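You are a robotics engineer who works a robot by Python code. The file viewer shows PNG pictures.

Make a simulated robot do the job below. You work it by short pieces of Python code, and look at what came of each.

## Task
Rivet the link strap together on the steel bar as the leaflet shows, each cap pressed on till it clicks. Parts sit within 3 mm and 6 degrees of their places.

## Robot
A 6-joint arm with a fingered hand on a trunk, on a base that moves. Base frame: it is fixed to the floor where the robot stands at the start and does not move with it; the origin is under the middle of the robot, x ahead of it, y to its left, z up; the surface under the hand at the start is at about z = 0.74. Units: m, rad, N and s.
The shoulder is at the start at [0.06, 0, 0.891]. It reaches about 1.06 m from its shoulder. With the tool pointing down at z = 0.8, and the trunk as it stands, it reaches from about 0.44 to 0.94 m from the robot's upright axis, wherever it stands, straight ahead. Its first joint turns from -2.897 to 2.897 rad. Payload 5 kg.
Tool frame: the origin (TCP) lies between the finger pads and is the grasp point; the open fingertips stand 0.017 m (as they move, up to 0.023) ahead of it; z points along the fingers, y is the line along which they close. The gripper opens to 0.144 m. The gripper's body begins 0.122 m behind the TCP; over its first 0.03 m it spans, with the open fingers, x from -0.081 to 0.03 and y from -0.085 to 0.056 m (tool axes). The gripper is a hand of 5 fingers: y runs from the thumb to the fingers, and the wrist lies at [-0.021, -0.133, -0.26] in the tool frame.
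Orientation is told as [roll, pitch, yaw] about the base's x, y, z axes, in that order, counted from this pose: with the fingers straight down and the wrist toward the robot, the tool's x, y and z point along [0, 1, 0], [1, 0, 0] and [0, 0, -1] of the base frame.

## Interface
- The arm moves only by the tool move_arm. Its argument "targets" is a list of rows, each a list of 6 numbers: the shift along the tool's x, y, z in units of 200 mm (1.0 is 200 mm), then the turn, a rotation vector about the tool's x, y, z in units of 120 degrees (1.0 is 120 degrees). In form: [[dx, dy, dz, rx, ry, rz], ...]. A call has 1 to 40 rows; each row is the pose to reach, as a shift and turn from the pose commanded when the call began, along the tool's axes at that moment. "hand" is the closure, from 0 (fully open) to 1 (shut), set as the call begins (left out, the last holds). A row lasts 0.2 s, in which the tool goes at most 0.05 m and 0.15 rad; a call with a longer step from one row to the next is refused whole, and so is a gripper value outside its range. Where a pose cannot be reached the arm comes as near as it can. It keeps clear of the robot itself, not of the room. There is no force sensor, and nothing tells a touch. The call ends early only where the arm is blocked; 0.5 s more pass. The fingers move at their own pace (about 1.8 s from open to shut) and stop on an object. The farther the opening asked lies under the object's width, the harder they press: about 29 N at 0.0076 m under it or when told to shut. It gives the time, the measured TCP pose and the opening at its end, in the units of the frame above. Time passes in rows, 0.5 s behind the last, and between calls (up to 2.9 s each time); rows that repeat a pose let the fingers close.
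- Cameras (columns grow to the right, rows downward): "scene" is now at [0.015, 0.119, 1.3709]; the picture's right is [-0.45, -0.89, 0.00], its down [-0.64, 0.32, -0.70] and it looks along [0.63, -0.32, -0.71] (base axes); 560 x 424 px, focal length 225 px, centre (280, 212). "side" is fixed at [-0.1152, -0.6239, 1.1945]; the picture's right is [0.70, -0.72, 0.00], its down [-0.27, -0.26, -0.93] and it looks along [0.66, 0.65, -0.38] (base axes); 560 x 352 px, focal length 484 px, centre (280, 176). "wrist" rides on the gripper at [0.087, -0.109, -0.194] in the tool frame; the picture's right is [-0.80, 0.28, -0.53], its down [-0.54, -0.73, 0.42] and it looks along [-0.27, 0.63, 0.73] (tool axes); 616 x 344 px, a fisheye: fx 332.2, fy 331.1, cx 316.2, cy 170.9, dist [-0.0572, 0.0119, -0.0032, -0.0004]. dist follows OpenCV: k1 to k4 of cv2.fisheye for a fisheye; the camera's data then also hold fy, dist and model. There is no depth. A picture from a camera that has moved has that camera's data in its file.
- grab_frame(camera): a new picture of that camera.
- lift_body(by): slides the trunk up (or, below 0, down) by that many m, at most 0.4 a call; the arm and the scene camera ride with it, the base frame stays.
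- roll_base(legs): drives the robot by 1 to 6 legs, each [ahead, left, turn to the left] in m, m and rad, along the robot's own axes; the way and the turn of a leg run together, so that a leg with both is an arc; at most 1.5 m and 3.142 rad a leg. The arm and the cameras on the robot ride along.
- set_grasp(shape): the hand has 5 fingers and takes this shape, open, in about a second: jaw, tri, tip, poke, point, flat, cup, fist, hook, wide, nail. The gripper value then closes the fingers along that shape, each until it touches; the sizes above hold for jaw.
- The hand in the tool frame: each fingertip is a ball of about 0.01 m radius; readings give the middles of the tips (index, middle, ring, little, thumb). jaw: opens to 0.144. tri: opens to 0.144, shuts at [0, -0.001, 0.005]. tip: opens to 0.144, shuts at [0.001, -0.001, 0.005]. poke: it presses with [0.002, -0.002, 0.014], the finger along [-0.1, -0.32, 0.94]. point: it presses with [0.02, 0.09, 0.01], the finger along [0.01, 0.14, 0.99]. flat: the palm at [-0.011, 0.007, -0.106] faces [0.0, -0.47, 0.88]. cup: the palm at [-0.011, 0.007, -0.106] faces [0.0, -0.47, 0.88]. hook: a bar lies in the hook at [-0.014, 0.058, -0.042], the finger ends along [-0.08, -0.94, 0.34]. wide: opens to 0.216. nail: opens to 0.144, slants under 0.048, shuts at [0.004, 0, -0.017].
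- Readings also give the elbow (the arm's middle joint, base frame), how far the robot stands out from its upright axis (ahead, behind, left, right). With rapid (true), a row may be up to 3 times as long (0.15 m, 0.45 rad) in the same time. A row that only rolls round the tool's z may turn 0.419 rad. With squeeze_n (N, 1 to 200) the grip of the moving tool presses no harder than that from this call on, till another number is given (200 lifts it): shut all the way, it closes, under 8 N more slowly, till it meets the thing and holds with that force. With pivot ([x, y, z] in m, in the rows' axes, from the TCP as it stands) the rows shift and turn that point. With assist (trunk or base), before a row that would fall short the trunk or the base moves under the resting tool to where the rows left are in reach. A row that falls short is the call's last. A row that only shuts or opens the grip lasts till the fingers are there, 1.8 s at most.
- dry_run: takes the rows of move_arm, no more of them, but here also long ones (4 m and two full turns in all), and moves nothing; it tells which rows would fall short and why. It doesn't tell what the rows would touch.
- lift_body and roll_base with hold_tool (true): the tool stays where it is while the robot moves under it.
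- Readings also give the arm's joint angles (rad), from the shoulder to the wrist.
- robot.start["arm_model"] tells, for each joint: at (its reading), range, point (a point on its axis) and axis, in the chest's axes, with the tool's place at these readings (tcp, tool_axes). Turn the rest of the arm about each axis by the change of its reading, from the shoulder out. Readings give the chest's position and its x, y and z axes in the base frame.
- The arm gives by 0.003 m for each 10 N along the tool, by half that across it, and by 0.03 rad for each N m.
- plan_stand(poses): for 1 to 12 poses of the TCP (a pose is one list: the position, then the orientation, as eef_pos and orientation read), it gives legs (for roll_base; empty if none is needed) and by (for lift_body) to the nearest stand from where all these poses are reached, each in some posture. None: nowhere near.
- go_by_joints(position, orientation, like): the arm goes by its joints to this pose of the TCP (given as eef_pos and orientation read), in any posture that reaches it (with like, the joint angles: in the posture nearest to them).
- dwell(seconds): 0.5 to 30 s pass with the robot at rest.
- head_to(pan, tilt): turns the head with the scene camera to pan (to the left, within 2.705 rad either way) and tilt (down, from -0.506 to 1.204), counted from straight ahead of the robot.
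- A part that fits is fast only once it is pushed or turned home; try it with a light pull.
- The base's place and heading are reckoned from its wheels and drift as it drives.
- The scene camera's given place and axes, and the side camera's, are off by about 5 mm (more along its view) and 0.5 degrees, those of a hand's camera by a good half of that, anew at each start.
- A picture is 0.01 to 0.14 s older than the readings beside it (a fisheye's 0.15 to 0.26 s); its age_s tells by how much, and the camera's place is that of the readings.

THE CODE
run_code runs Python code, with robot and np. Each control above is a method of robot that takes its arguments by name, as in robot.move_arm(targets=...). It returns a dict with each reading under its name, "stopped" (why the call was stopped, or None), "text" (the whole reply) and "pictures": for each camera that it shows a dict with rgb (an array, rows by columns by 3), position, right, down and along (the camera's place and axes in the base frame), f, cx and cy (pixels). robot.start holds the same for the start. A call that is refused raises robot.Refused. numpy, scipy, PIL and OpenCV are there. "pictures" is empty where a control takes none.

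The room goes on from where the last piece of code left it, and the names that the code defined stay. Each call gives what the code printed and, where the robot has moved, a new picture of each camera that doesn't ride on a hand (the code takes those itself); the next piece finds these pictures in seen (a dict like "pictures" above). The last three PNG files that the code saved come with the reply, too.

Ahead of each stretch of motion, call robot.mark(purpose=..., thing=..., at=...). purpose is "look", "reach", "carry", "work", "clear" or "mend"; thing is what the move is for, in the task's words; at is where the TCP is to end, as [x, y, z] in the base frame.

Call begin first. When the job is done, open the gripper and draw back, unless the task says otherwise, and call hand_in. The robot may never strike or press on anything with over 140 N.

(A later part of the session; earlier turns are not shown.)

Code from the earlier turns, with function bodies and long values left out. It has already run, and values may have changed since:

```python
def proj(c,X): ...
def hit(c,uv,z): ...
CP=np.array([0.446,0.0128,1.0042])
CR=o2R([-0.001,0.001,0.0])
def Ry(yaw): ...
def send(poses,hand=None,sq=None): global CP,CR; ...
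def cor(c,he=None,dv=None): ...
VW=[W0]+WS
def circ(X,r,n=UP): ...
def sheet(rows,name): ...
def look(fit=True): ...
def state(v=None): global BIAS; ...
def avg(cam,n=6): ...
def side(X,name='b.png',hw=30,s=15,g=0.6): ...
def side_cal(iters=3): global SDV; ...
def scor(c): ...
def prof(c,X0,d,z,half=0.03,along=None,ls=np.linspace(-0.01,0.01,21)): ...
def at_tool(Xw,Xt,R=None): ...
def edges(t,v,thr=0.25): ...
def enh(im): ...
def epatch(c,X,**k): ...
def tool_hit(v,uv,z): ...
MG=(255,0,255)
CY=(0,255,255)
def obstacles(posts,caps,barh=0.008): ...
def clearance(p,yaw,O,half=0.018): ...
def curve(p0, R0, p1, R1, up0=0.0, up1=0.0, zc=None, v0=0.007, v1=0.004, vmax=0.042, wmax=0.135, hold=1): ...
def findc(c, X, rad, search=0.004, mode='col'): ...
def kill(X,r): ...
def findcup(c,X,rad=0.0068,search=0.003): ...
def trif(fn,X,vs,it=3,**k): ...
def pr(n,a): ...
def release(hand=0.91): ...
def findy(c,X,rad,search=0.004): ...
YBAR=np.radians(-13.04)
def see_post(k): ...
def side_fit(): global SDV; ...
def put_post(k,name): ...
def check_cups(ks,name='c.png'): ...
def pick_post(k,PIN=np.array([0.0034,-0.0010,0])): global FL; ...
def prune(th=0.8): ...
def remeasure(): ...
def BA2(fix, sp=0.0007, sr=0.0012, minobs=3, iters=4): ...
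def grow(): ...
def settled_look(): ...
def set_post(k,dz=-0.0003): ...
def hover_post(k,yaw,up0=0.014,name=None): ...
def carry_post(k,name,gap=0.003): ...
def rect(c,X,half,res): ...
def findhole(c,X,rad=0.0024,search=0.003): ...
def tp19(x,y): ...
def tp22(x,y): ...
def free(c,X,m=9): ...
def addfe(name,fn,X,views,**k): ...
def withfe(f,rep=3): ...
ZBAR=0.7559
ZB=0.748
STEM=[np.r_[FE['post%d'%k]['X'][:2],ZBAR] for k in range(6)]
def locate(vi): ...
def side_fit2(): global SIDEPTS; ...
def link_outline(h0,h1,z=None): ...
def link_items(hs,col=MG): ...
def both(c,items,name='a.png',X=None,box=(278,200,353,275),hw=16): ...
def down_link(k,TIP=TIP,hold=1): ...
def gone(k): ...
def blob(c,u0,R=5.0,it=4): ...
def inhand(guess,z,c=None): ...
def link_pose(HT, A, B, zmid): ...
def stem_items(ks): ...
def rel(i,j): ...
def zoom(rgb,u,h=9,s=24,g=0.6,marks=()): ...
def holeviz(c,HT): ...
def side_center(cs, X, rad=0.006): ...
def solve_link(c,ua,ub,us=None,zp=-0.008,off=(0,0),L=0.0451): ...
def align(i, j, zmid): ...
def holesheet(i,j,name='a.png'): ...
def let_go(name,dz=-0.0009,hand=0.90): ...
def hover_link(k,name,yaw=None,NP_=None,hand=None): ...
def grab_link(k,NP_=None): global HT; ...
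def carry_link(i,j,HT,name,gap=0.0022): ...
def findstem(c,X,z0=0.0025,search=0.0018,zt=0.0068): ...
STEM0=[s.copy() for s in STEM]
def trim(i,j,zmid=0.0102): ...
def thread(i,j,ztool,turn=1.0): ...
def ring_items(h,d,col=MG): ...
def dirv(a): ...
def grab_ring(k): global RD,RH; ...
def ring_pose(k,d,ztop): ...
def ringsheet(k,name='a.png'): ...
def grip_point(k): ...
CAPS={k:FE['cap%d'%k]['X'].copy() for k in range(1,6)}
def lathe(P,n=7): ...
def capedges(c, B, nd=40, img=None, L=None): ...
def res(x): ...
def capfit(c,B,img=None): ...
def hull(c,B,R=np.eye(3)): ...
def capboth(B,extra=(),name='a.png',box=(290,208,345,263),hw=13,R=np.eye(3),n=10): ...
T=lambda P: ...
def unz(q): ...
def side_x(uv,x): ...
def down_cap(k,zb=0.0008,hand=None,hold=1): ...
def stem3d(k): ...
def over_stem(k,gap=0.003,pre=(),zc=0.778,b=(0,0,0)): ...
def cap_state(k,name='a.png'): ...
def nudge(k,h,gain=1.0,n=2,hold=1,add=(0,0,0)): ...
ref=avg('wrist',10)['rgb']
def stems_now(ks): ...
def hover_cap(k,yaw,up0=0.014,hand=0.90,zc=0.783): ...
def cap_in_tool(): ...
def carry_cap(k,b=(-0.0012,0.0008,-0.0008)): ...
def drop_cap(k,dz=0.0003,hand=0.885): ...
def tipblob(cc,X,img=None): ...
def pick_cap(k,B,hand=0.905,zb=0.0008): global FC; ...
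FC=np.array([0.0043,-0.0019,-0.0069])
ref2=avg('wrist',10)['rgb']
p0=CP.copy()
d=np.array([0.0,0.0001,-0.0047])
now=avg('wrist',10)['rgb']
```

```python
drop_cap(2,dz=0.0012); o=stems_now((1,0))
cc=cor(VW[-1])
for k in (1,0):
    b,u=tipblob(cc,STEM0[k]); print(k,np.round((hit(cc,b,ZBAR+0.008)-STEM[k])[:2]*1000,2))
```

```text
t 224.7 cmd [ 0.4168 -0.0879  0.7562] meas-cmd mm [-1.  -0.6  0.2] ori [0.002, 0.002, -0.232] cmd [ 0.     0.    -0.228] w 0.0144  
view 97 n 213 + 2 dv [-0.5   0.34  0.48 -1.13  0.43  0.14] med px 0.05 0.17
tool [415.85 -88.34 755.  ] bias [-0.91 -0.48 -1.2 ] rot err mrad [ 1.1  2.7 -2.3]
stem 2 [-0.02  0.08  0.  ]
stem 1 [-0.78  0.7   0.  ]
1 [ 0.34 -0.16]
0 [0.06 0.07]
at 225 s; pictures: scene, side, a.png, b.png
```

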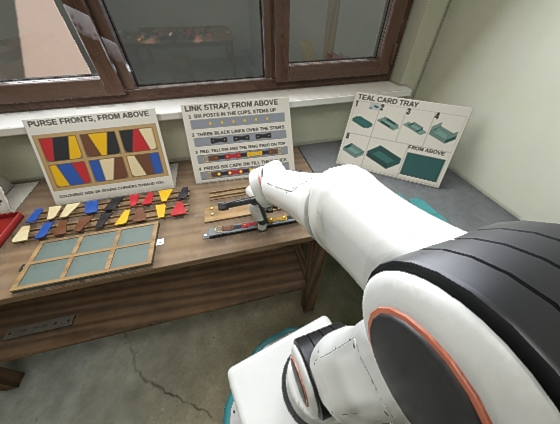

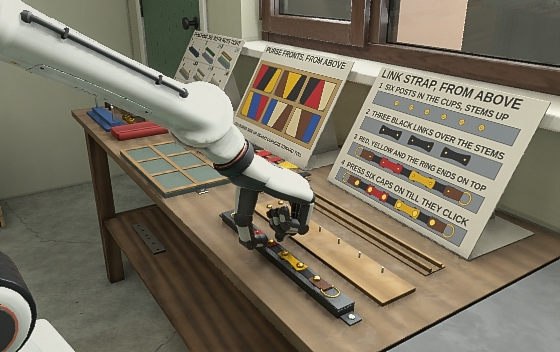

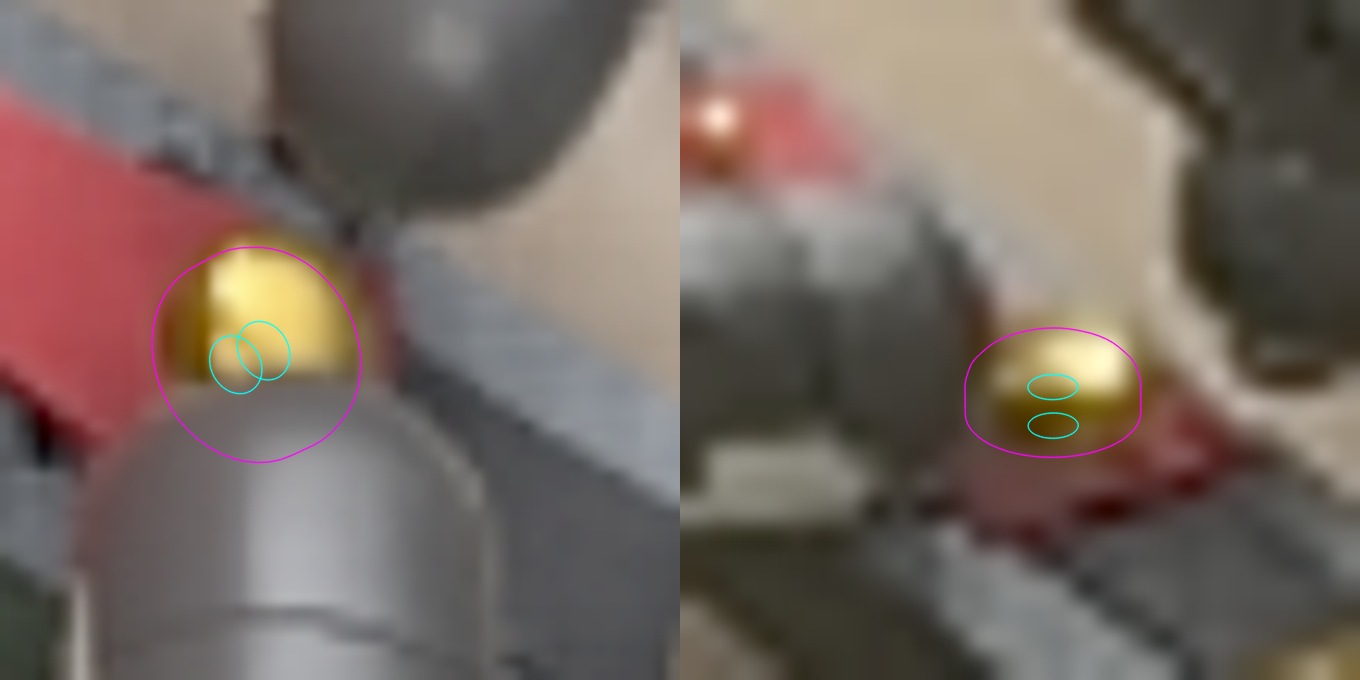

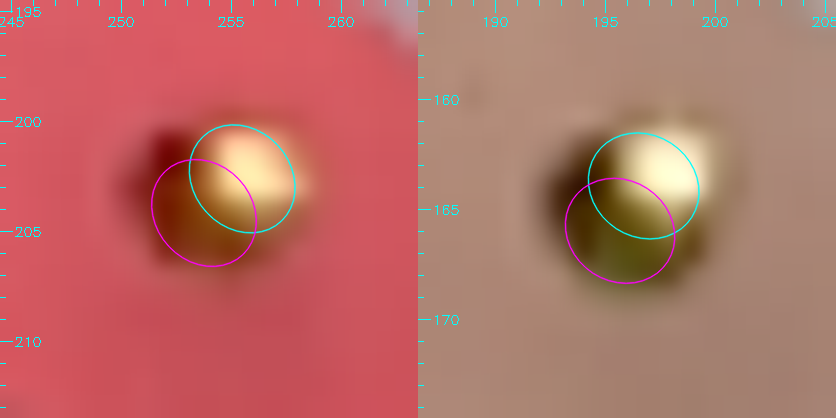

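```python
STEM[1]=STEM[1]+[0.0001,0,0]; STEM[0]=STEM[0]+[-0.0004,0.0004,0]
B=hover_cap(1,-58,hand=None,zc=0.787)
```

```text
t 228.1 cmd [0.5603 0.0314 0.7714] meas-cmd mm [ 1.   0.7 -1.3] ori [-0.004, -0.001, -1.01] cmd [ 0.     0.    -1.012] w 0.016  
view 98 n 245 + 0 dv [ 0.19  0.02 -0.57 -0.98 -0.32 -0.57] med px 0.11 
tool [560.13  32.16 770.09] bias [-0.14  0.78 -1.31] rot err mrad [-0.1  4.1  2.1]
cap found - map [ 0.29 -0.26  0.  ] 37 0.26
at 228 s; pictures: scene, side, a.png
```

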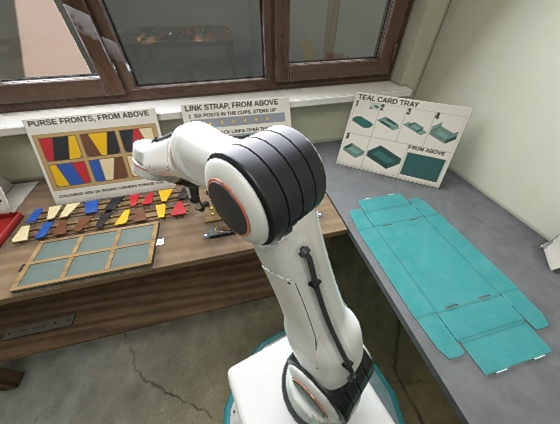

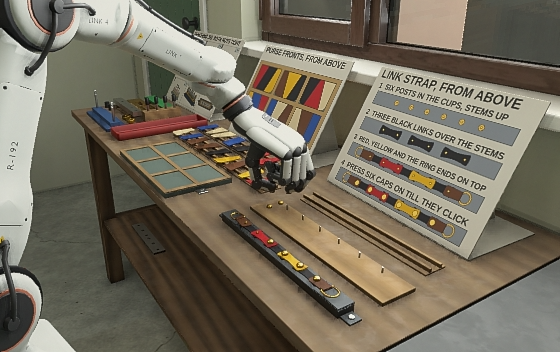

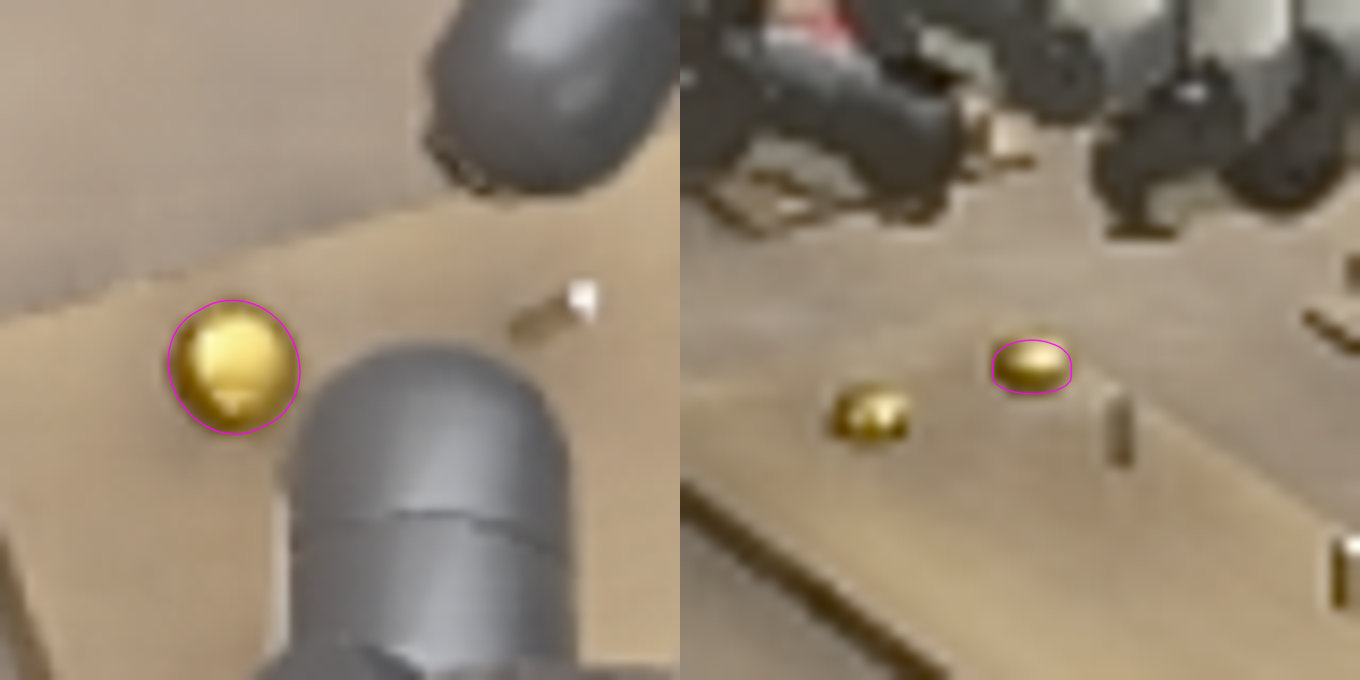

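```python
pick_cap(1,(B+np.r_[CAPS[1][:2],ZB])/2,zb=0.0006)
```

```text
tool [560.13  32.16 770.09] bias [-0.14  0.78 -1.31] rot err mrad [-0.1  4.1  2.1]
t 229.3 cmd [0.5631 0.032  0.7411] meas-cmd mm [-0.3 -0.7  1.1] ori [-0.003, -0.001, -1.01] cmd [ 0.     0.    -1.012] w 0.014  
t 230.0 cmd [0.5631 0.032  0.7411] meas-cmd mm [ 1.2 -0.4  1.2] ori [0.001, -0.002, -1.011] cmd [ 0.     0.    -1.012] w 0.0028  
[0.0045, 0.0124, -0.0143] [0.0031, -0.0145, -0.0173]
view 99 n 213 + 0 dv [ 0.62  1.81 -0.74 -0.84  0.51  2.4 ] med px 0.13 
tool [563.32  31.4  742.6 ] bias [ 0.21 -0.65  1.49] rot err mrad [ 0.2 -1.1  2.5]
cap base in tool before closing [ 4.07 -2.99 -6.09]
at 230 s; pictures: scene, side, a.png
```

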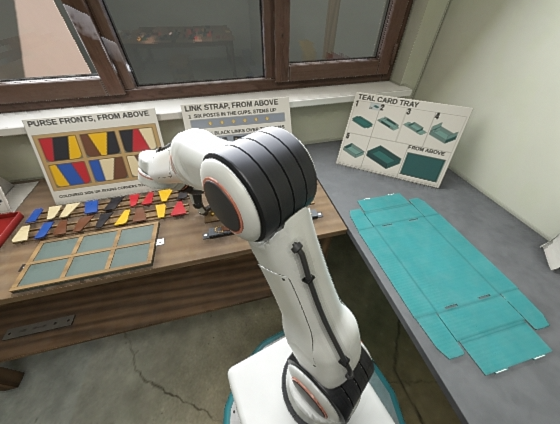

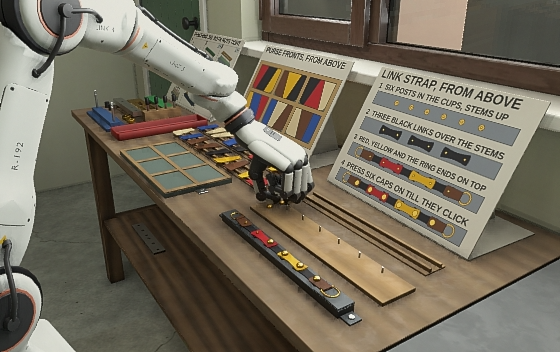

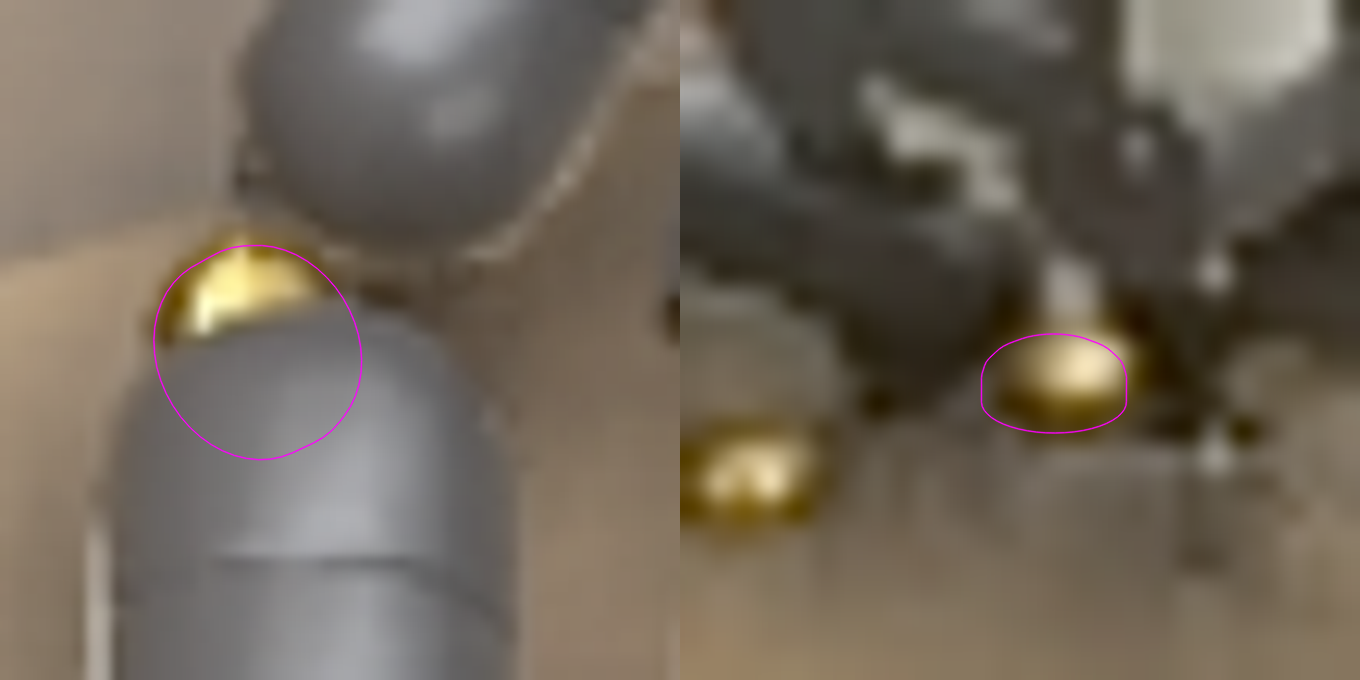

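```python
c=look(); tp,tR=state(); capboth(tp+tR@FC,n=16)
now=avg('wrist',12)['rgb']
sheet([[zoom(VW[93]['rgb'],(314,228),h=16,s=18,g=0.6),zoom(now,(314,228),h=16,s=18,g=0.6)]],'b.png')
side(tp+[0,0,0.015],'c.png',hw=36,s=14)
```

```text
view 100 n 213 + 0 dv [ 0.62  1.79 -0.72 -0.8   0.57  2.42] med px 0.12 
tool [563.31  31.39 742.62] bias [ 0.2  -0.66  1.51] rot err mrad [ 0.2 -1.1  2.5]
at 230 s; pictures: a.png, b.png, c.png
```

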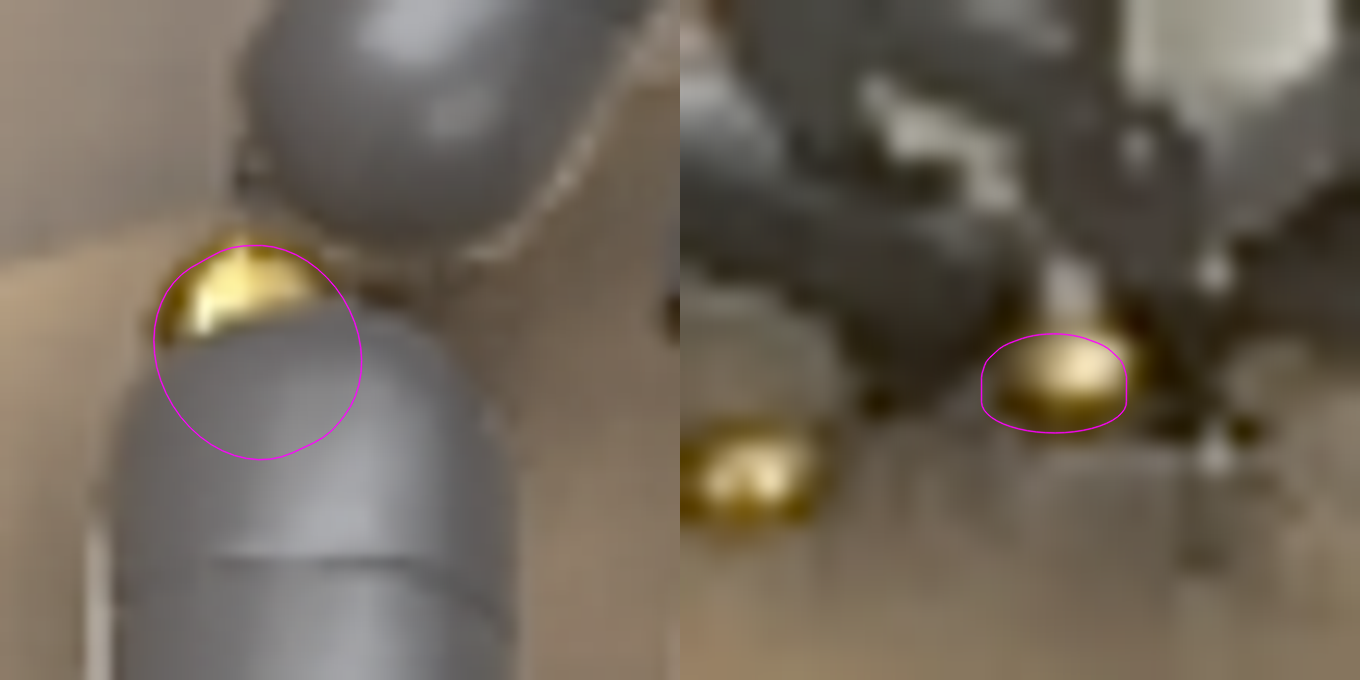

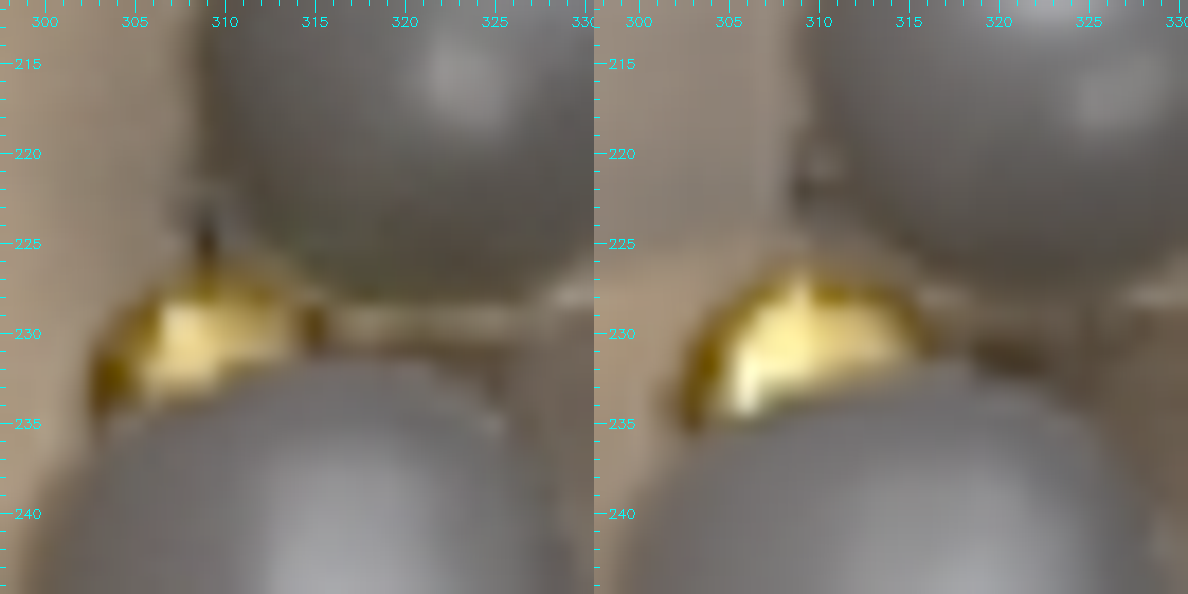

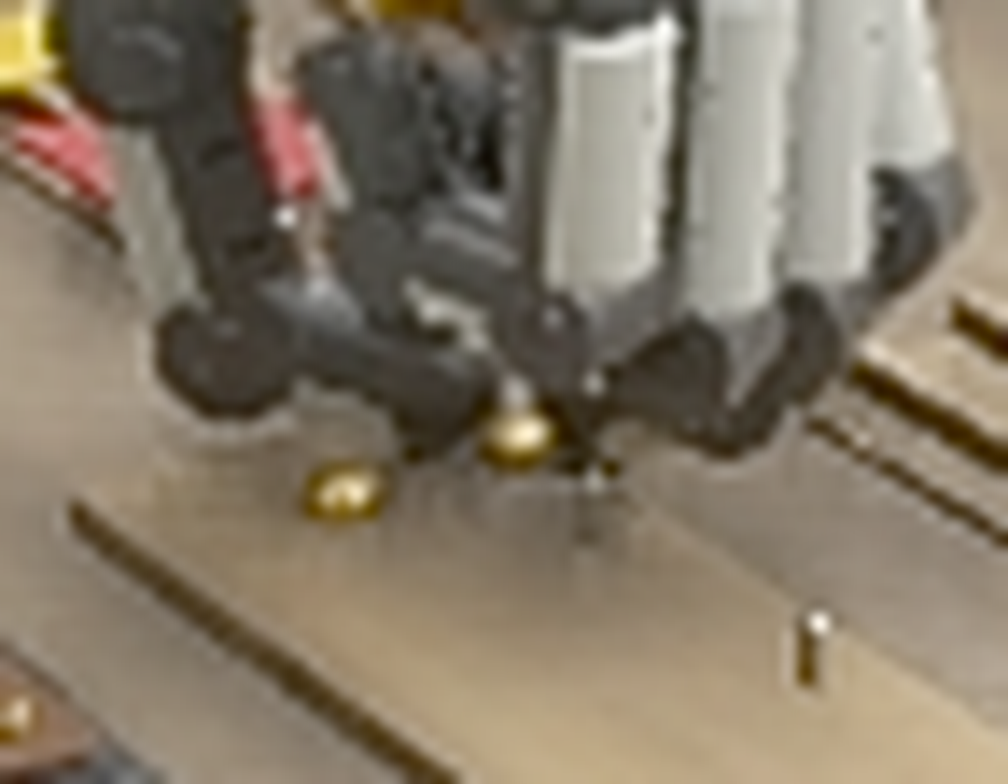

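```python
FC=np.array([0.0043,-0.0018,-0.0065])
k=1; R=Ry(YBAR); tgt=STEM[k]+[0,0,0.006]-R@FC
robot.mark(purpose='carry',thing='cap',at=[float(x) for x in tgt])
c=over_stem(1,gap=0.0035,pre=(0.001,0.005,0.012,0.020),zc=0.778,b=(-0.0006,0.0,-0.0006))
now=avg('wrist',10)['rgb']
sheet([[zoom(ref,(312,232),h=14,s=20,g=0.7),zoom(now,(312,232),h=14,s=20,g=0.7)]],'b.png')
```

```text
t 234.0 cmd [ 0.4258 -0.0447  0.7615] meas-cmd mm [-1.3  1.8  1.1] ori [0.002, 0.0, -0.234] cmd [ 0.     0.    -0.228] w 0.0019  
view 101 n 274 + 1 dv [ 0.06 -0.65  0.22  0.31  0.44  0.83] med px 0.05 0.01
tool [424.01 -43.54 761.19] bias [-1.76  1.13 -0.31] rot err mrad [ 3.1 -0.2 -5.6]
cap base - stem foot [-1.13  1.11 11.8 ] [0.0045, 0.0124, -0.0143] [0.0031, -0.0145, -0.0173]
at 234 s; pictures: scene, side, a.png, b.png
```

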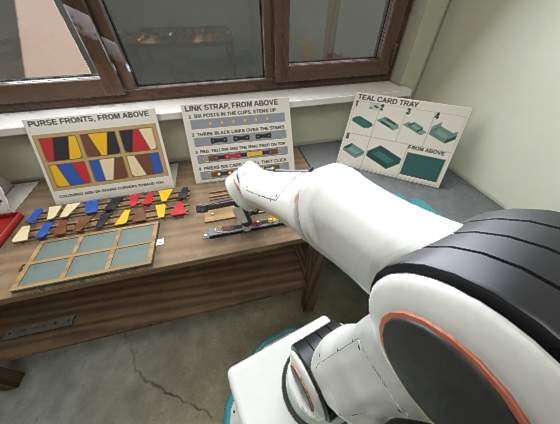

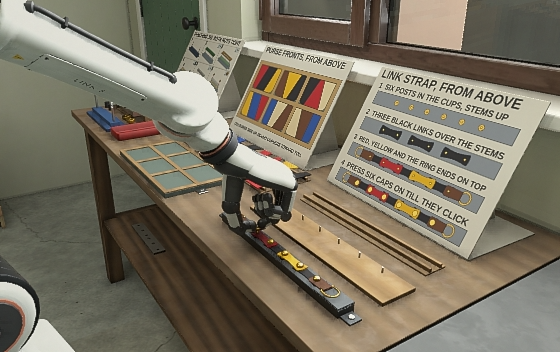

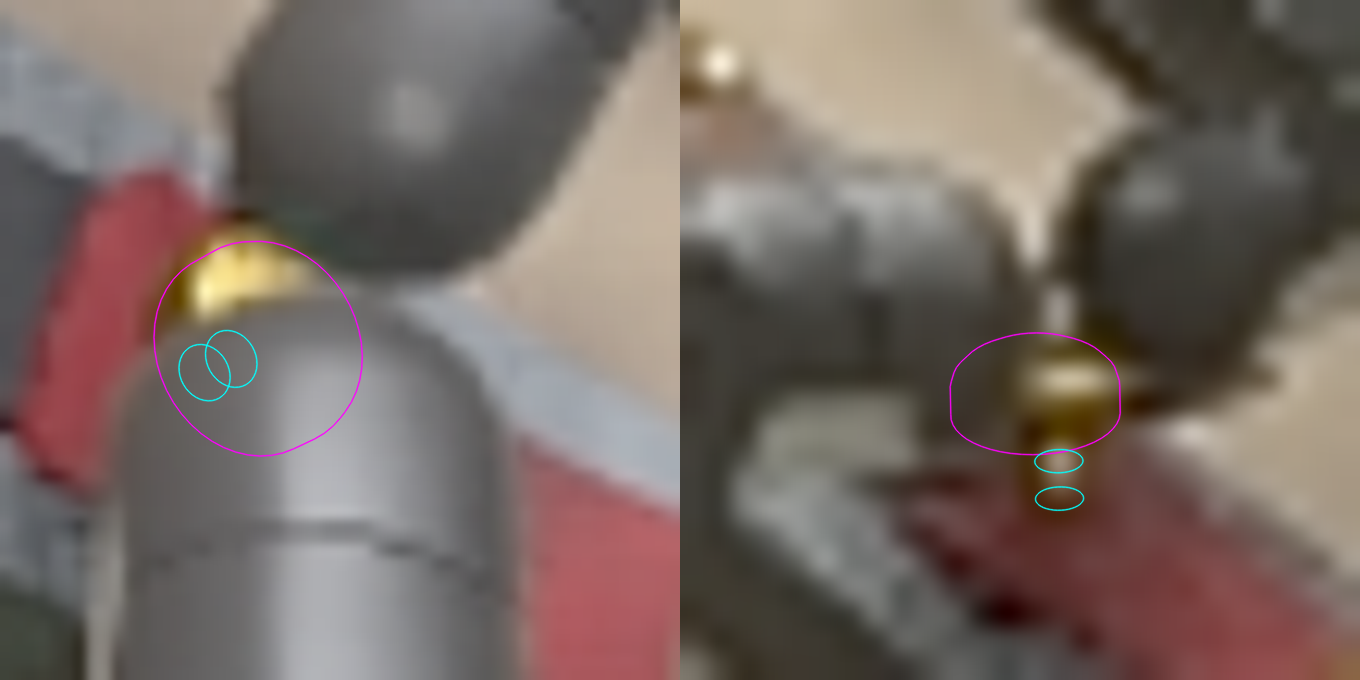

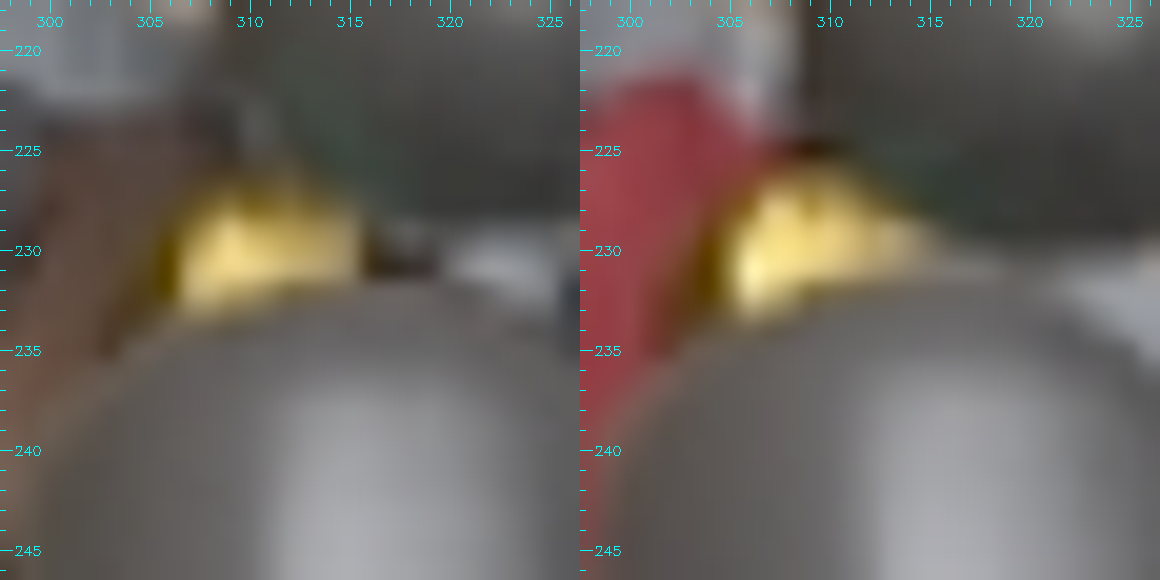

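```python
FC=np.array([0.0050,-0.00105,-0.0067])
p0=CP.copy(); d=np.array([-0.0001,-0.0011,-0.0024])
send([(p0+d*[1,1,0.5],CR),(p0+d,CR),(p0+d,CR),(p0+d,CR)]); c=cap_state(1)
```

```text
t 234.9 cmd [ 0.4257 -0.0458  0.7591] meas-cmd mm [ 0.   1.8 -0.7] ori [0.002, 0.0, -0.232] cmd [ 0.     0.    -0.228] w 0.0025  
view 102 n 269 + 1 dv [-0.13 -0.31 -0.35  0.28  0.86 -0.2 ] med px 0.05 0.05
tool [425.06 -43.95 758.76] bias [-0.61  1.82 -0.34] rot err mrad [ 2.7 -0.2 -5.3]
cap base - stem foot [0.8  1.21 9.57] [0.0045, 0.0124, -0.0143] [0.0031, -0.0145, -0.0173]
at 235 s; pictures: scene, side, a.png
```

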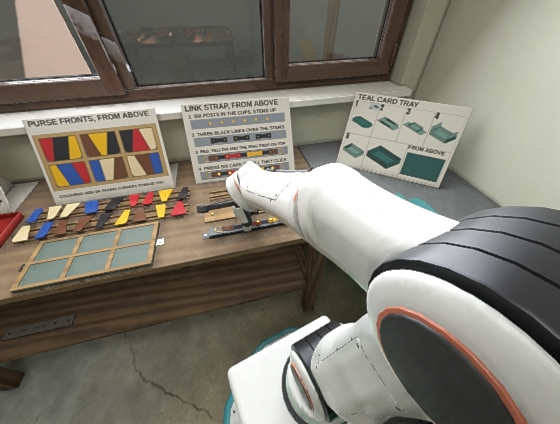

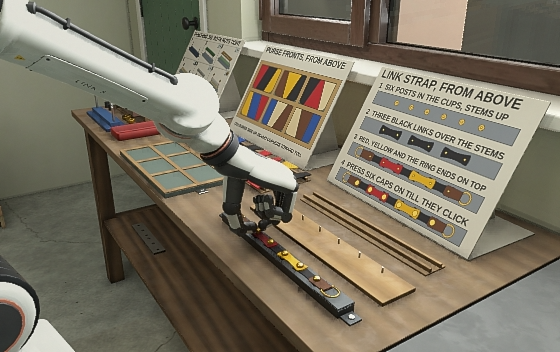

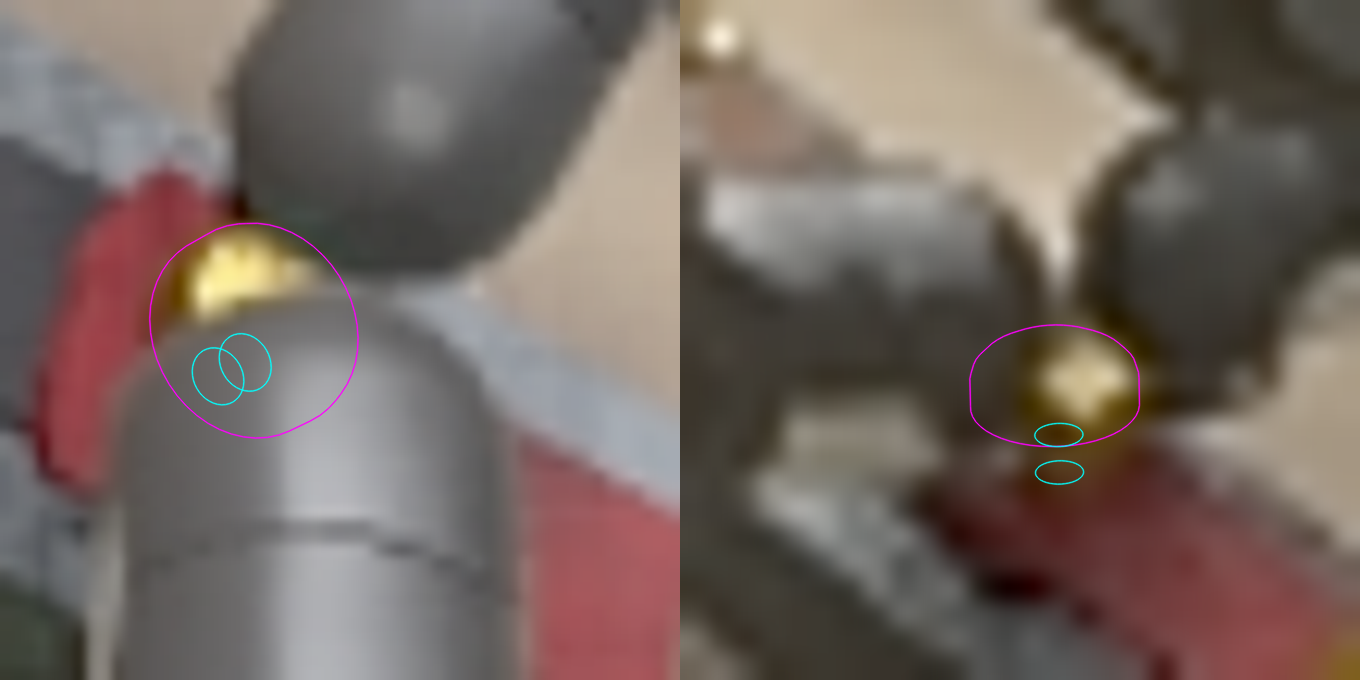

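```python
FC=np.array([0.0048,-0.00115,-0.0067]); ref2=avg('wrist',10)['rgb']
p0=CP.copy(); d=np.array([-0.0007,-0.0007,-0.0042])
send([(p0+d*[1,1,0.1],CR),(p0+d*[1,1,0.4],CR),(p0+d*[1,1,0.7],CR),(p0+d,CR),(p0+d,CR),(p0+d,CR)]); c=cap_state(1)
now=avg('wrist',10)['rgb']
sheet([[zoom(ref2,(312,232),h=14,s=20,g=0.7),zoom(now,(312,232),h=14,s=20,g=0.7)]],'b.png')
```

```text
t 236.7 cmd [ 0.425  -0.0465  0.7549] meas-cmd mm [-1.1  0.4  0.2] ori [0.002, 0.0, -0.234] cmd [ 0.     0.    -0.228] w 0.0029  
view 103 n 262 + 1 dv [-0.67  0.56  1.82 -1.32 -0.85 -0.97] med px 0.05 0.19
tool [424.19 -46.31 754.83] bias [-0.78  0.16 -0.07] rot err mrad [ 2.8 -0.4 -5.9]
cap base - stem foot [-0.21 -1.32  5.64] [0.0056, 0.0113, -0.0157] [0.0044, -0.0131, -0.0179]
at 239 s; pictures: scene, side, a.png, b.png
```

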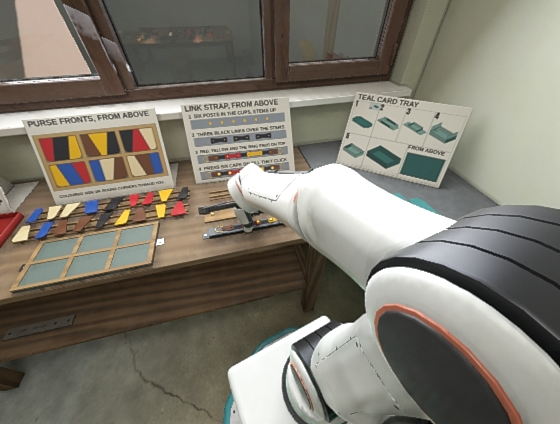

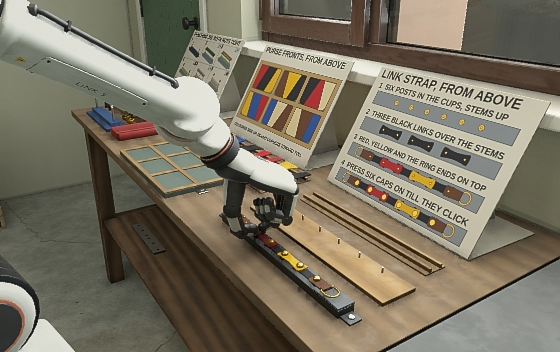

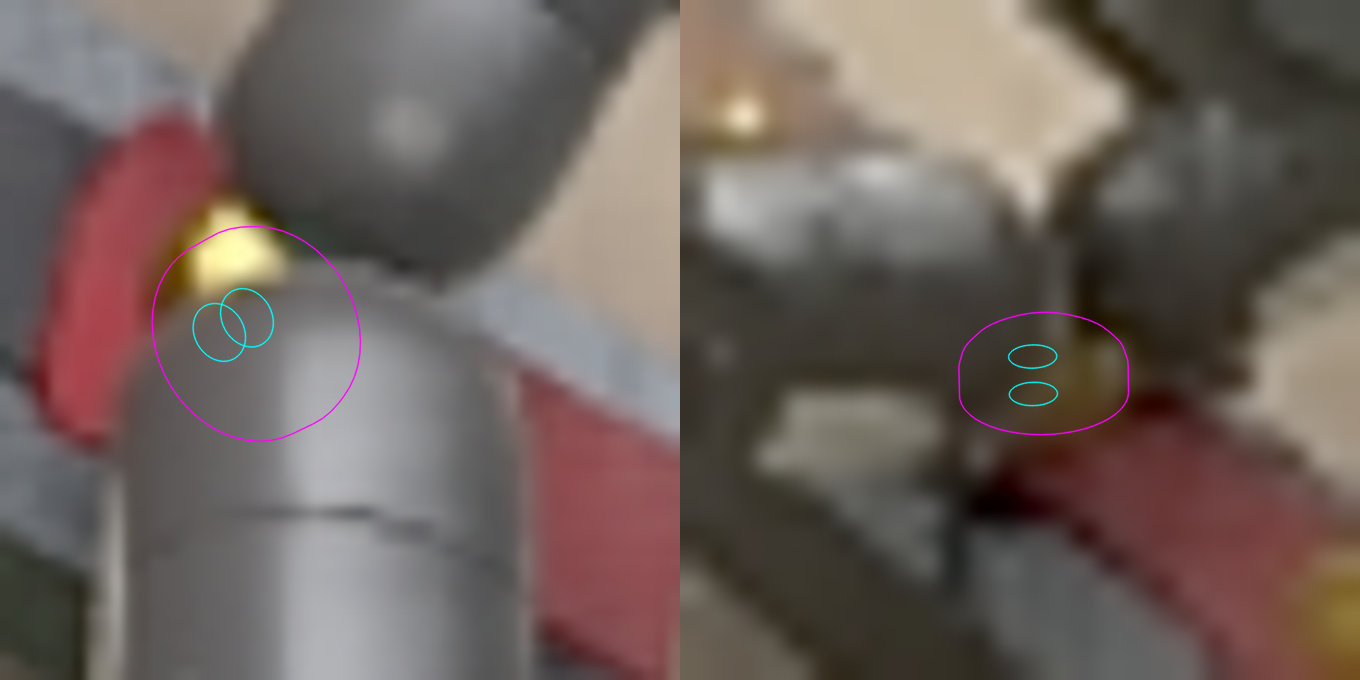

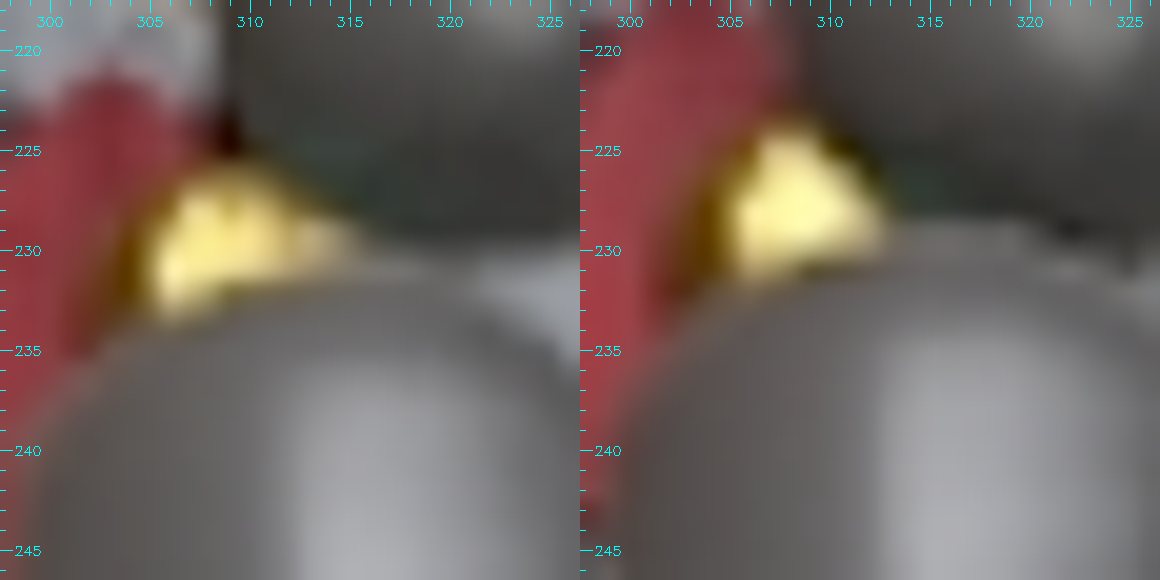

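```python
drop_cap(1,dz=0.0010); o=stems_now((0,))
cc=cor(VW[-1]); b,u=tipblob(cc,STEM0[0]); print(np.round((hit(cc,b,ZBAR+0.008)-STEM[0])[:2]*1000,2))
```

```text
t 239.7 cmd [ 0.425  -0.0465  0.7559] meas-cmd mm [-2.1 -1.1 -0.4] ori [0.002, 0.0, -0.234] cmd [ 0.     0.    -0.228] w 0.0167  
view 104 n 262 + 1 dv [-0.13 -0.19  0.22 -1.67 -0.41 -1.09] med px 0.05 0.16
tool [423.58 -47.15 754.5 ] bias [-1.39 -0.68 -1.4 ] rot err mrad [ 2.9 -0.2 -6. ]
stem 1 [-0.26 -0.42  0.  ]
[ 0.22 -0.62]
at 240 s; pictures: scene, side, a.png, b.png
```

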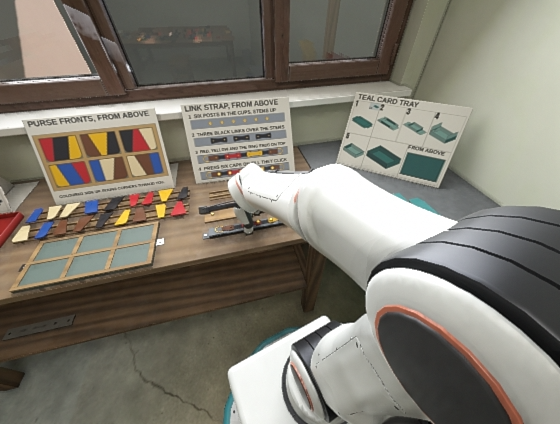

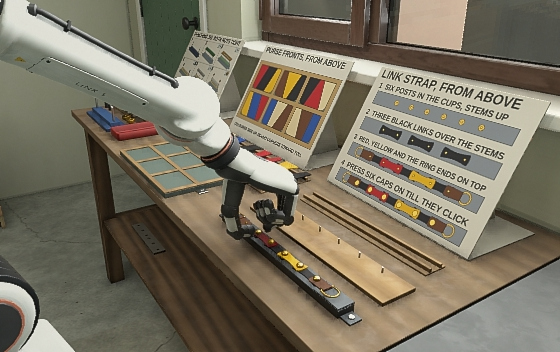

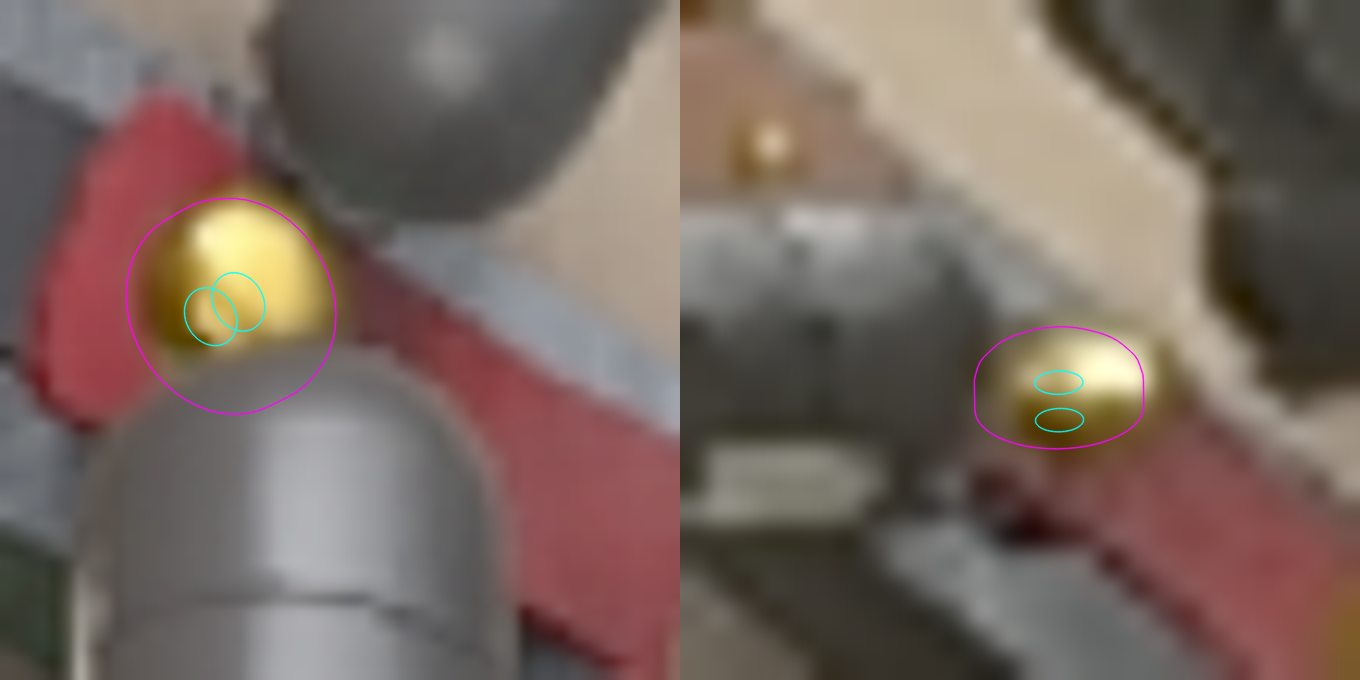

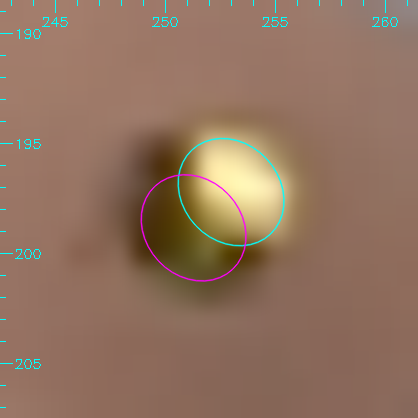

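```python
STEM[0]=STEM[0]+[0.0,-0.0005,0]; STEM[1]=STEM[1]+[0.0009,-0.0004,0]
B=hover_cap(2,-13.04,hand=None,zc=0.785)
cs=scor(avg('side',16))
sheet([[zoom(cs['rgb'],proj(cs,STEM[k]+[0,0,.006]),h=7,s=28,g=0.7,marks=[(proj(cs,circ(STEM[k]+[0,0,.008],0.0017)),CY),(proj(cs,circ(STEM[k]+[0,0,.005],0.0017)),CY)] if k<1 else [(proj(cs,hull(cs,STEM[k]+[0,0,.006])),MG)]) for k in ks] for ks in ((0,1,2),(3,4,5))],'b.png')
```

```text
t 241.8 cmd [0.535  0.0341 0.7714] meas-cmd mm [ 1.7  1.8 -1.6] ori [0.001, 0.001, -0.226] cmd [ 0.     0.    -0.228] w 0.0182  
view 105 n 291 + 0 dv [ 0.76  0.58 -1.11 -1.13  2.26 -0.19] med px 0.08 
tool [535.92  34.78 768.28] bias [ 0.88  0.7  -3.12] rot err mrad [0.4 2.9 2.7]
cap found - map [-0.31 -0.36  0.  ] 35 0.64
at 242 s; pictures: scene, side, a.png, b.png
```

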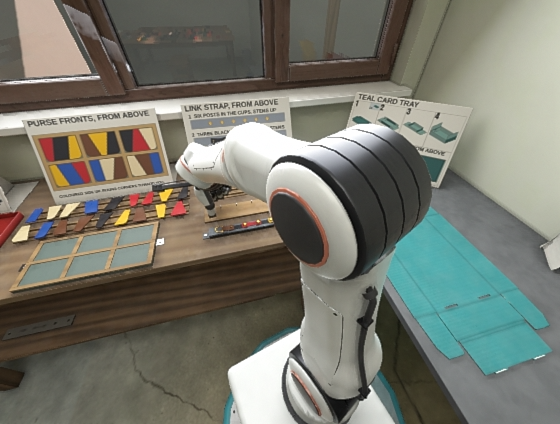

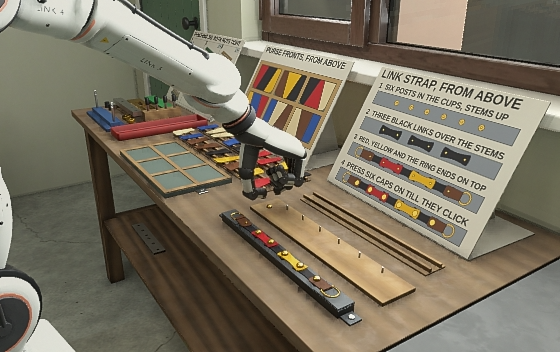

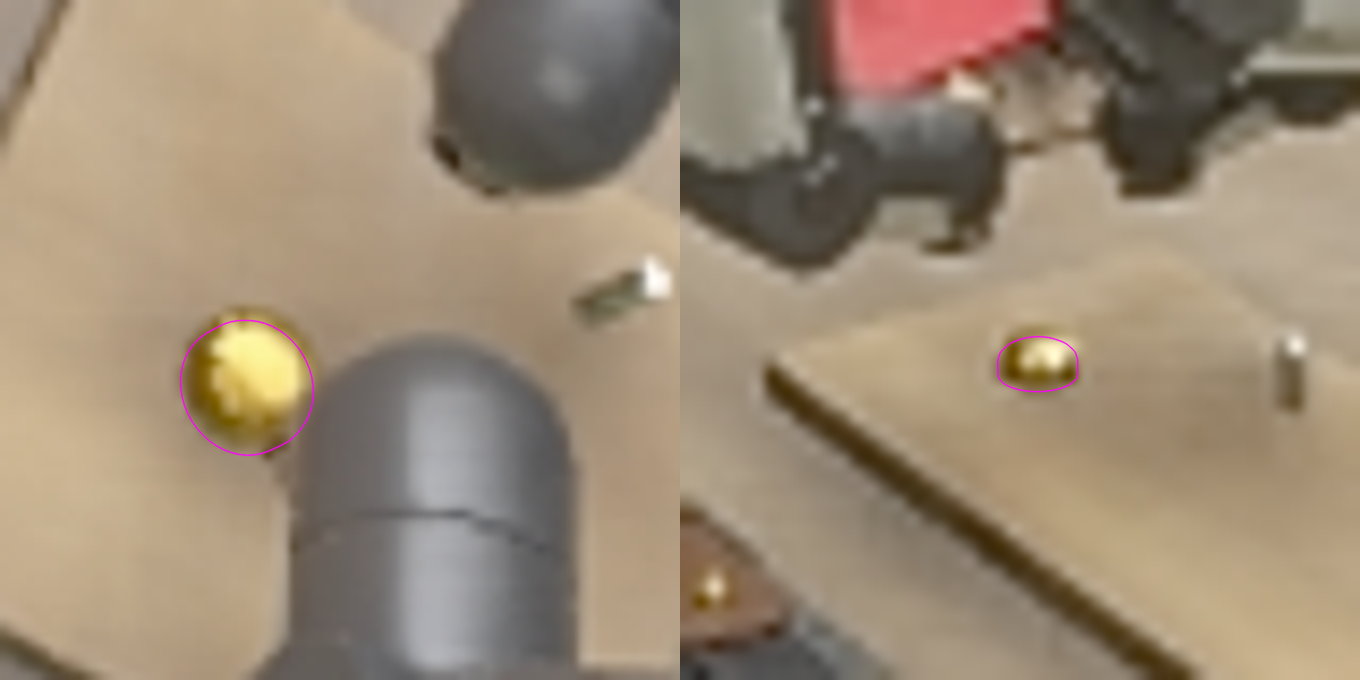

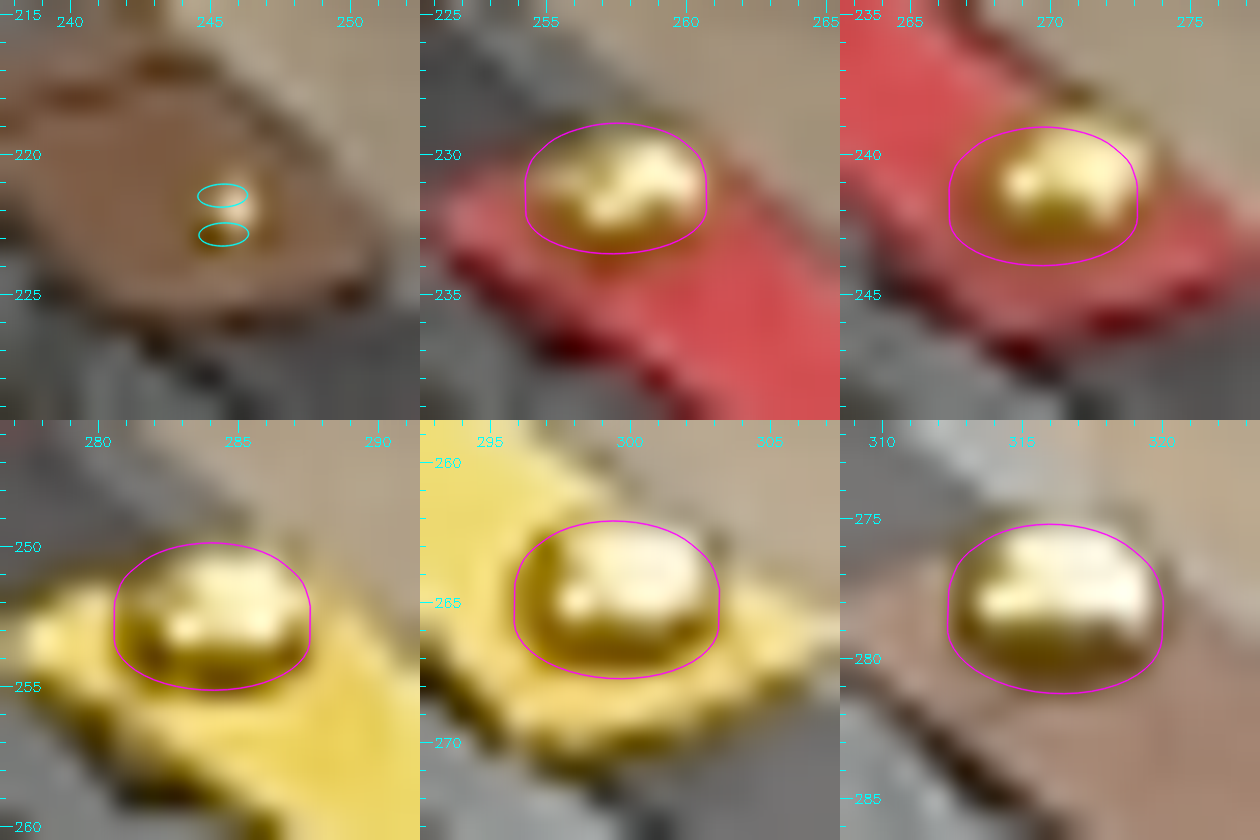

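```python
SIDE_BEFORE=cs
pick_cap(2,np.r_[CAPS[2][:2],ZB]+[0.0002,-0.0001,0],zb=0.0020)
```

```text
tool [535.92  34.78 768.28] bias [ 0.88  0.7  -3.12] rot err mrad [0.4 2.9 2.7]
t 243.1 cmd [0.535  0.0362 0.7415] meas-cmd mm [ 1.   1.5 -0.2] ori [0.003, -0.001, -0.224] cmd [ 0.     0.    -0.228] w 0.0134  
t 243.8 cmd [0.535  0.0362 0.7415] meas-cmd mm [0.2 1.3 0.4] ori [0.004, -0.004, -0.226] cmd [ 0.     0.    -0.228] w 0.0045  
[0.0048, 0.013, -0.016] [0.0034, -0.0131, -0.017]
view 106 n 303 + 0 dv [-0.65  0.59 -1.16 -0.87  1.43  0.48] med px 0.07 
tool [535.79  37.13 741.63] bias [0.75 0.93 0.11] rot err mrad [ 2.3 -1.8  3.4]
cap base in tool before closing [ 3.43 -1.41 -7.06]
at 244 s; pictures: scene, side, a.png
```

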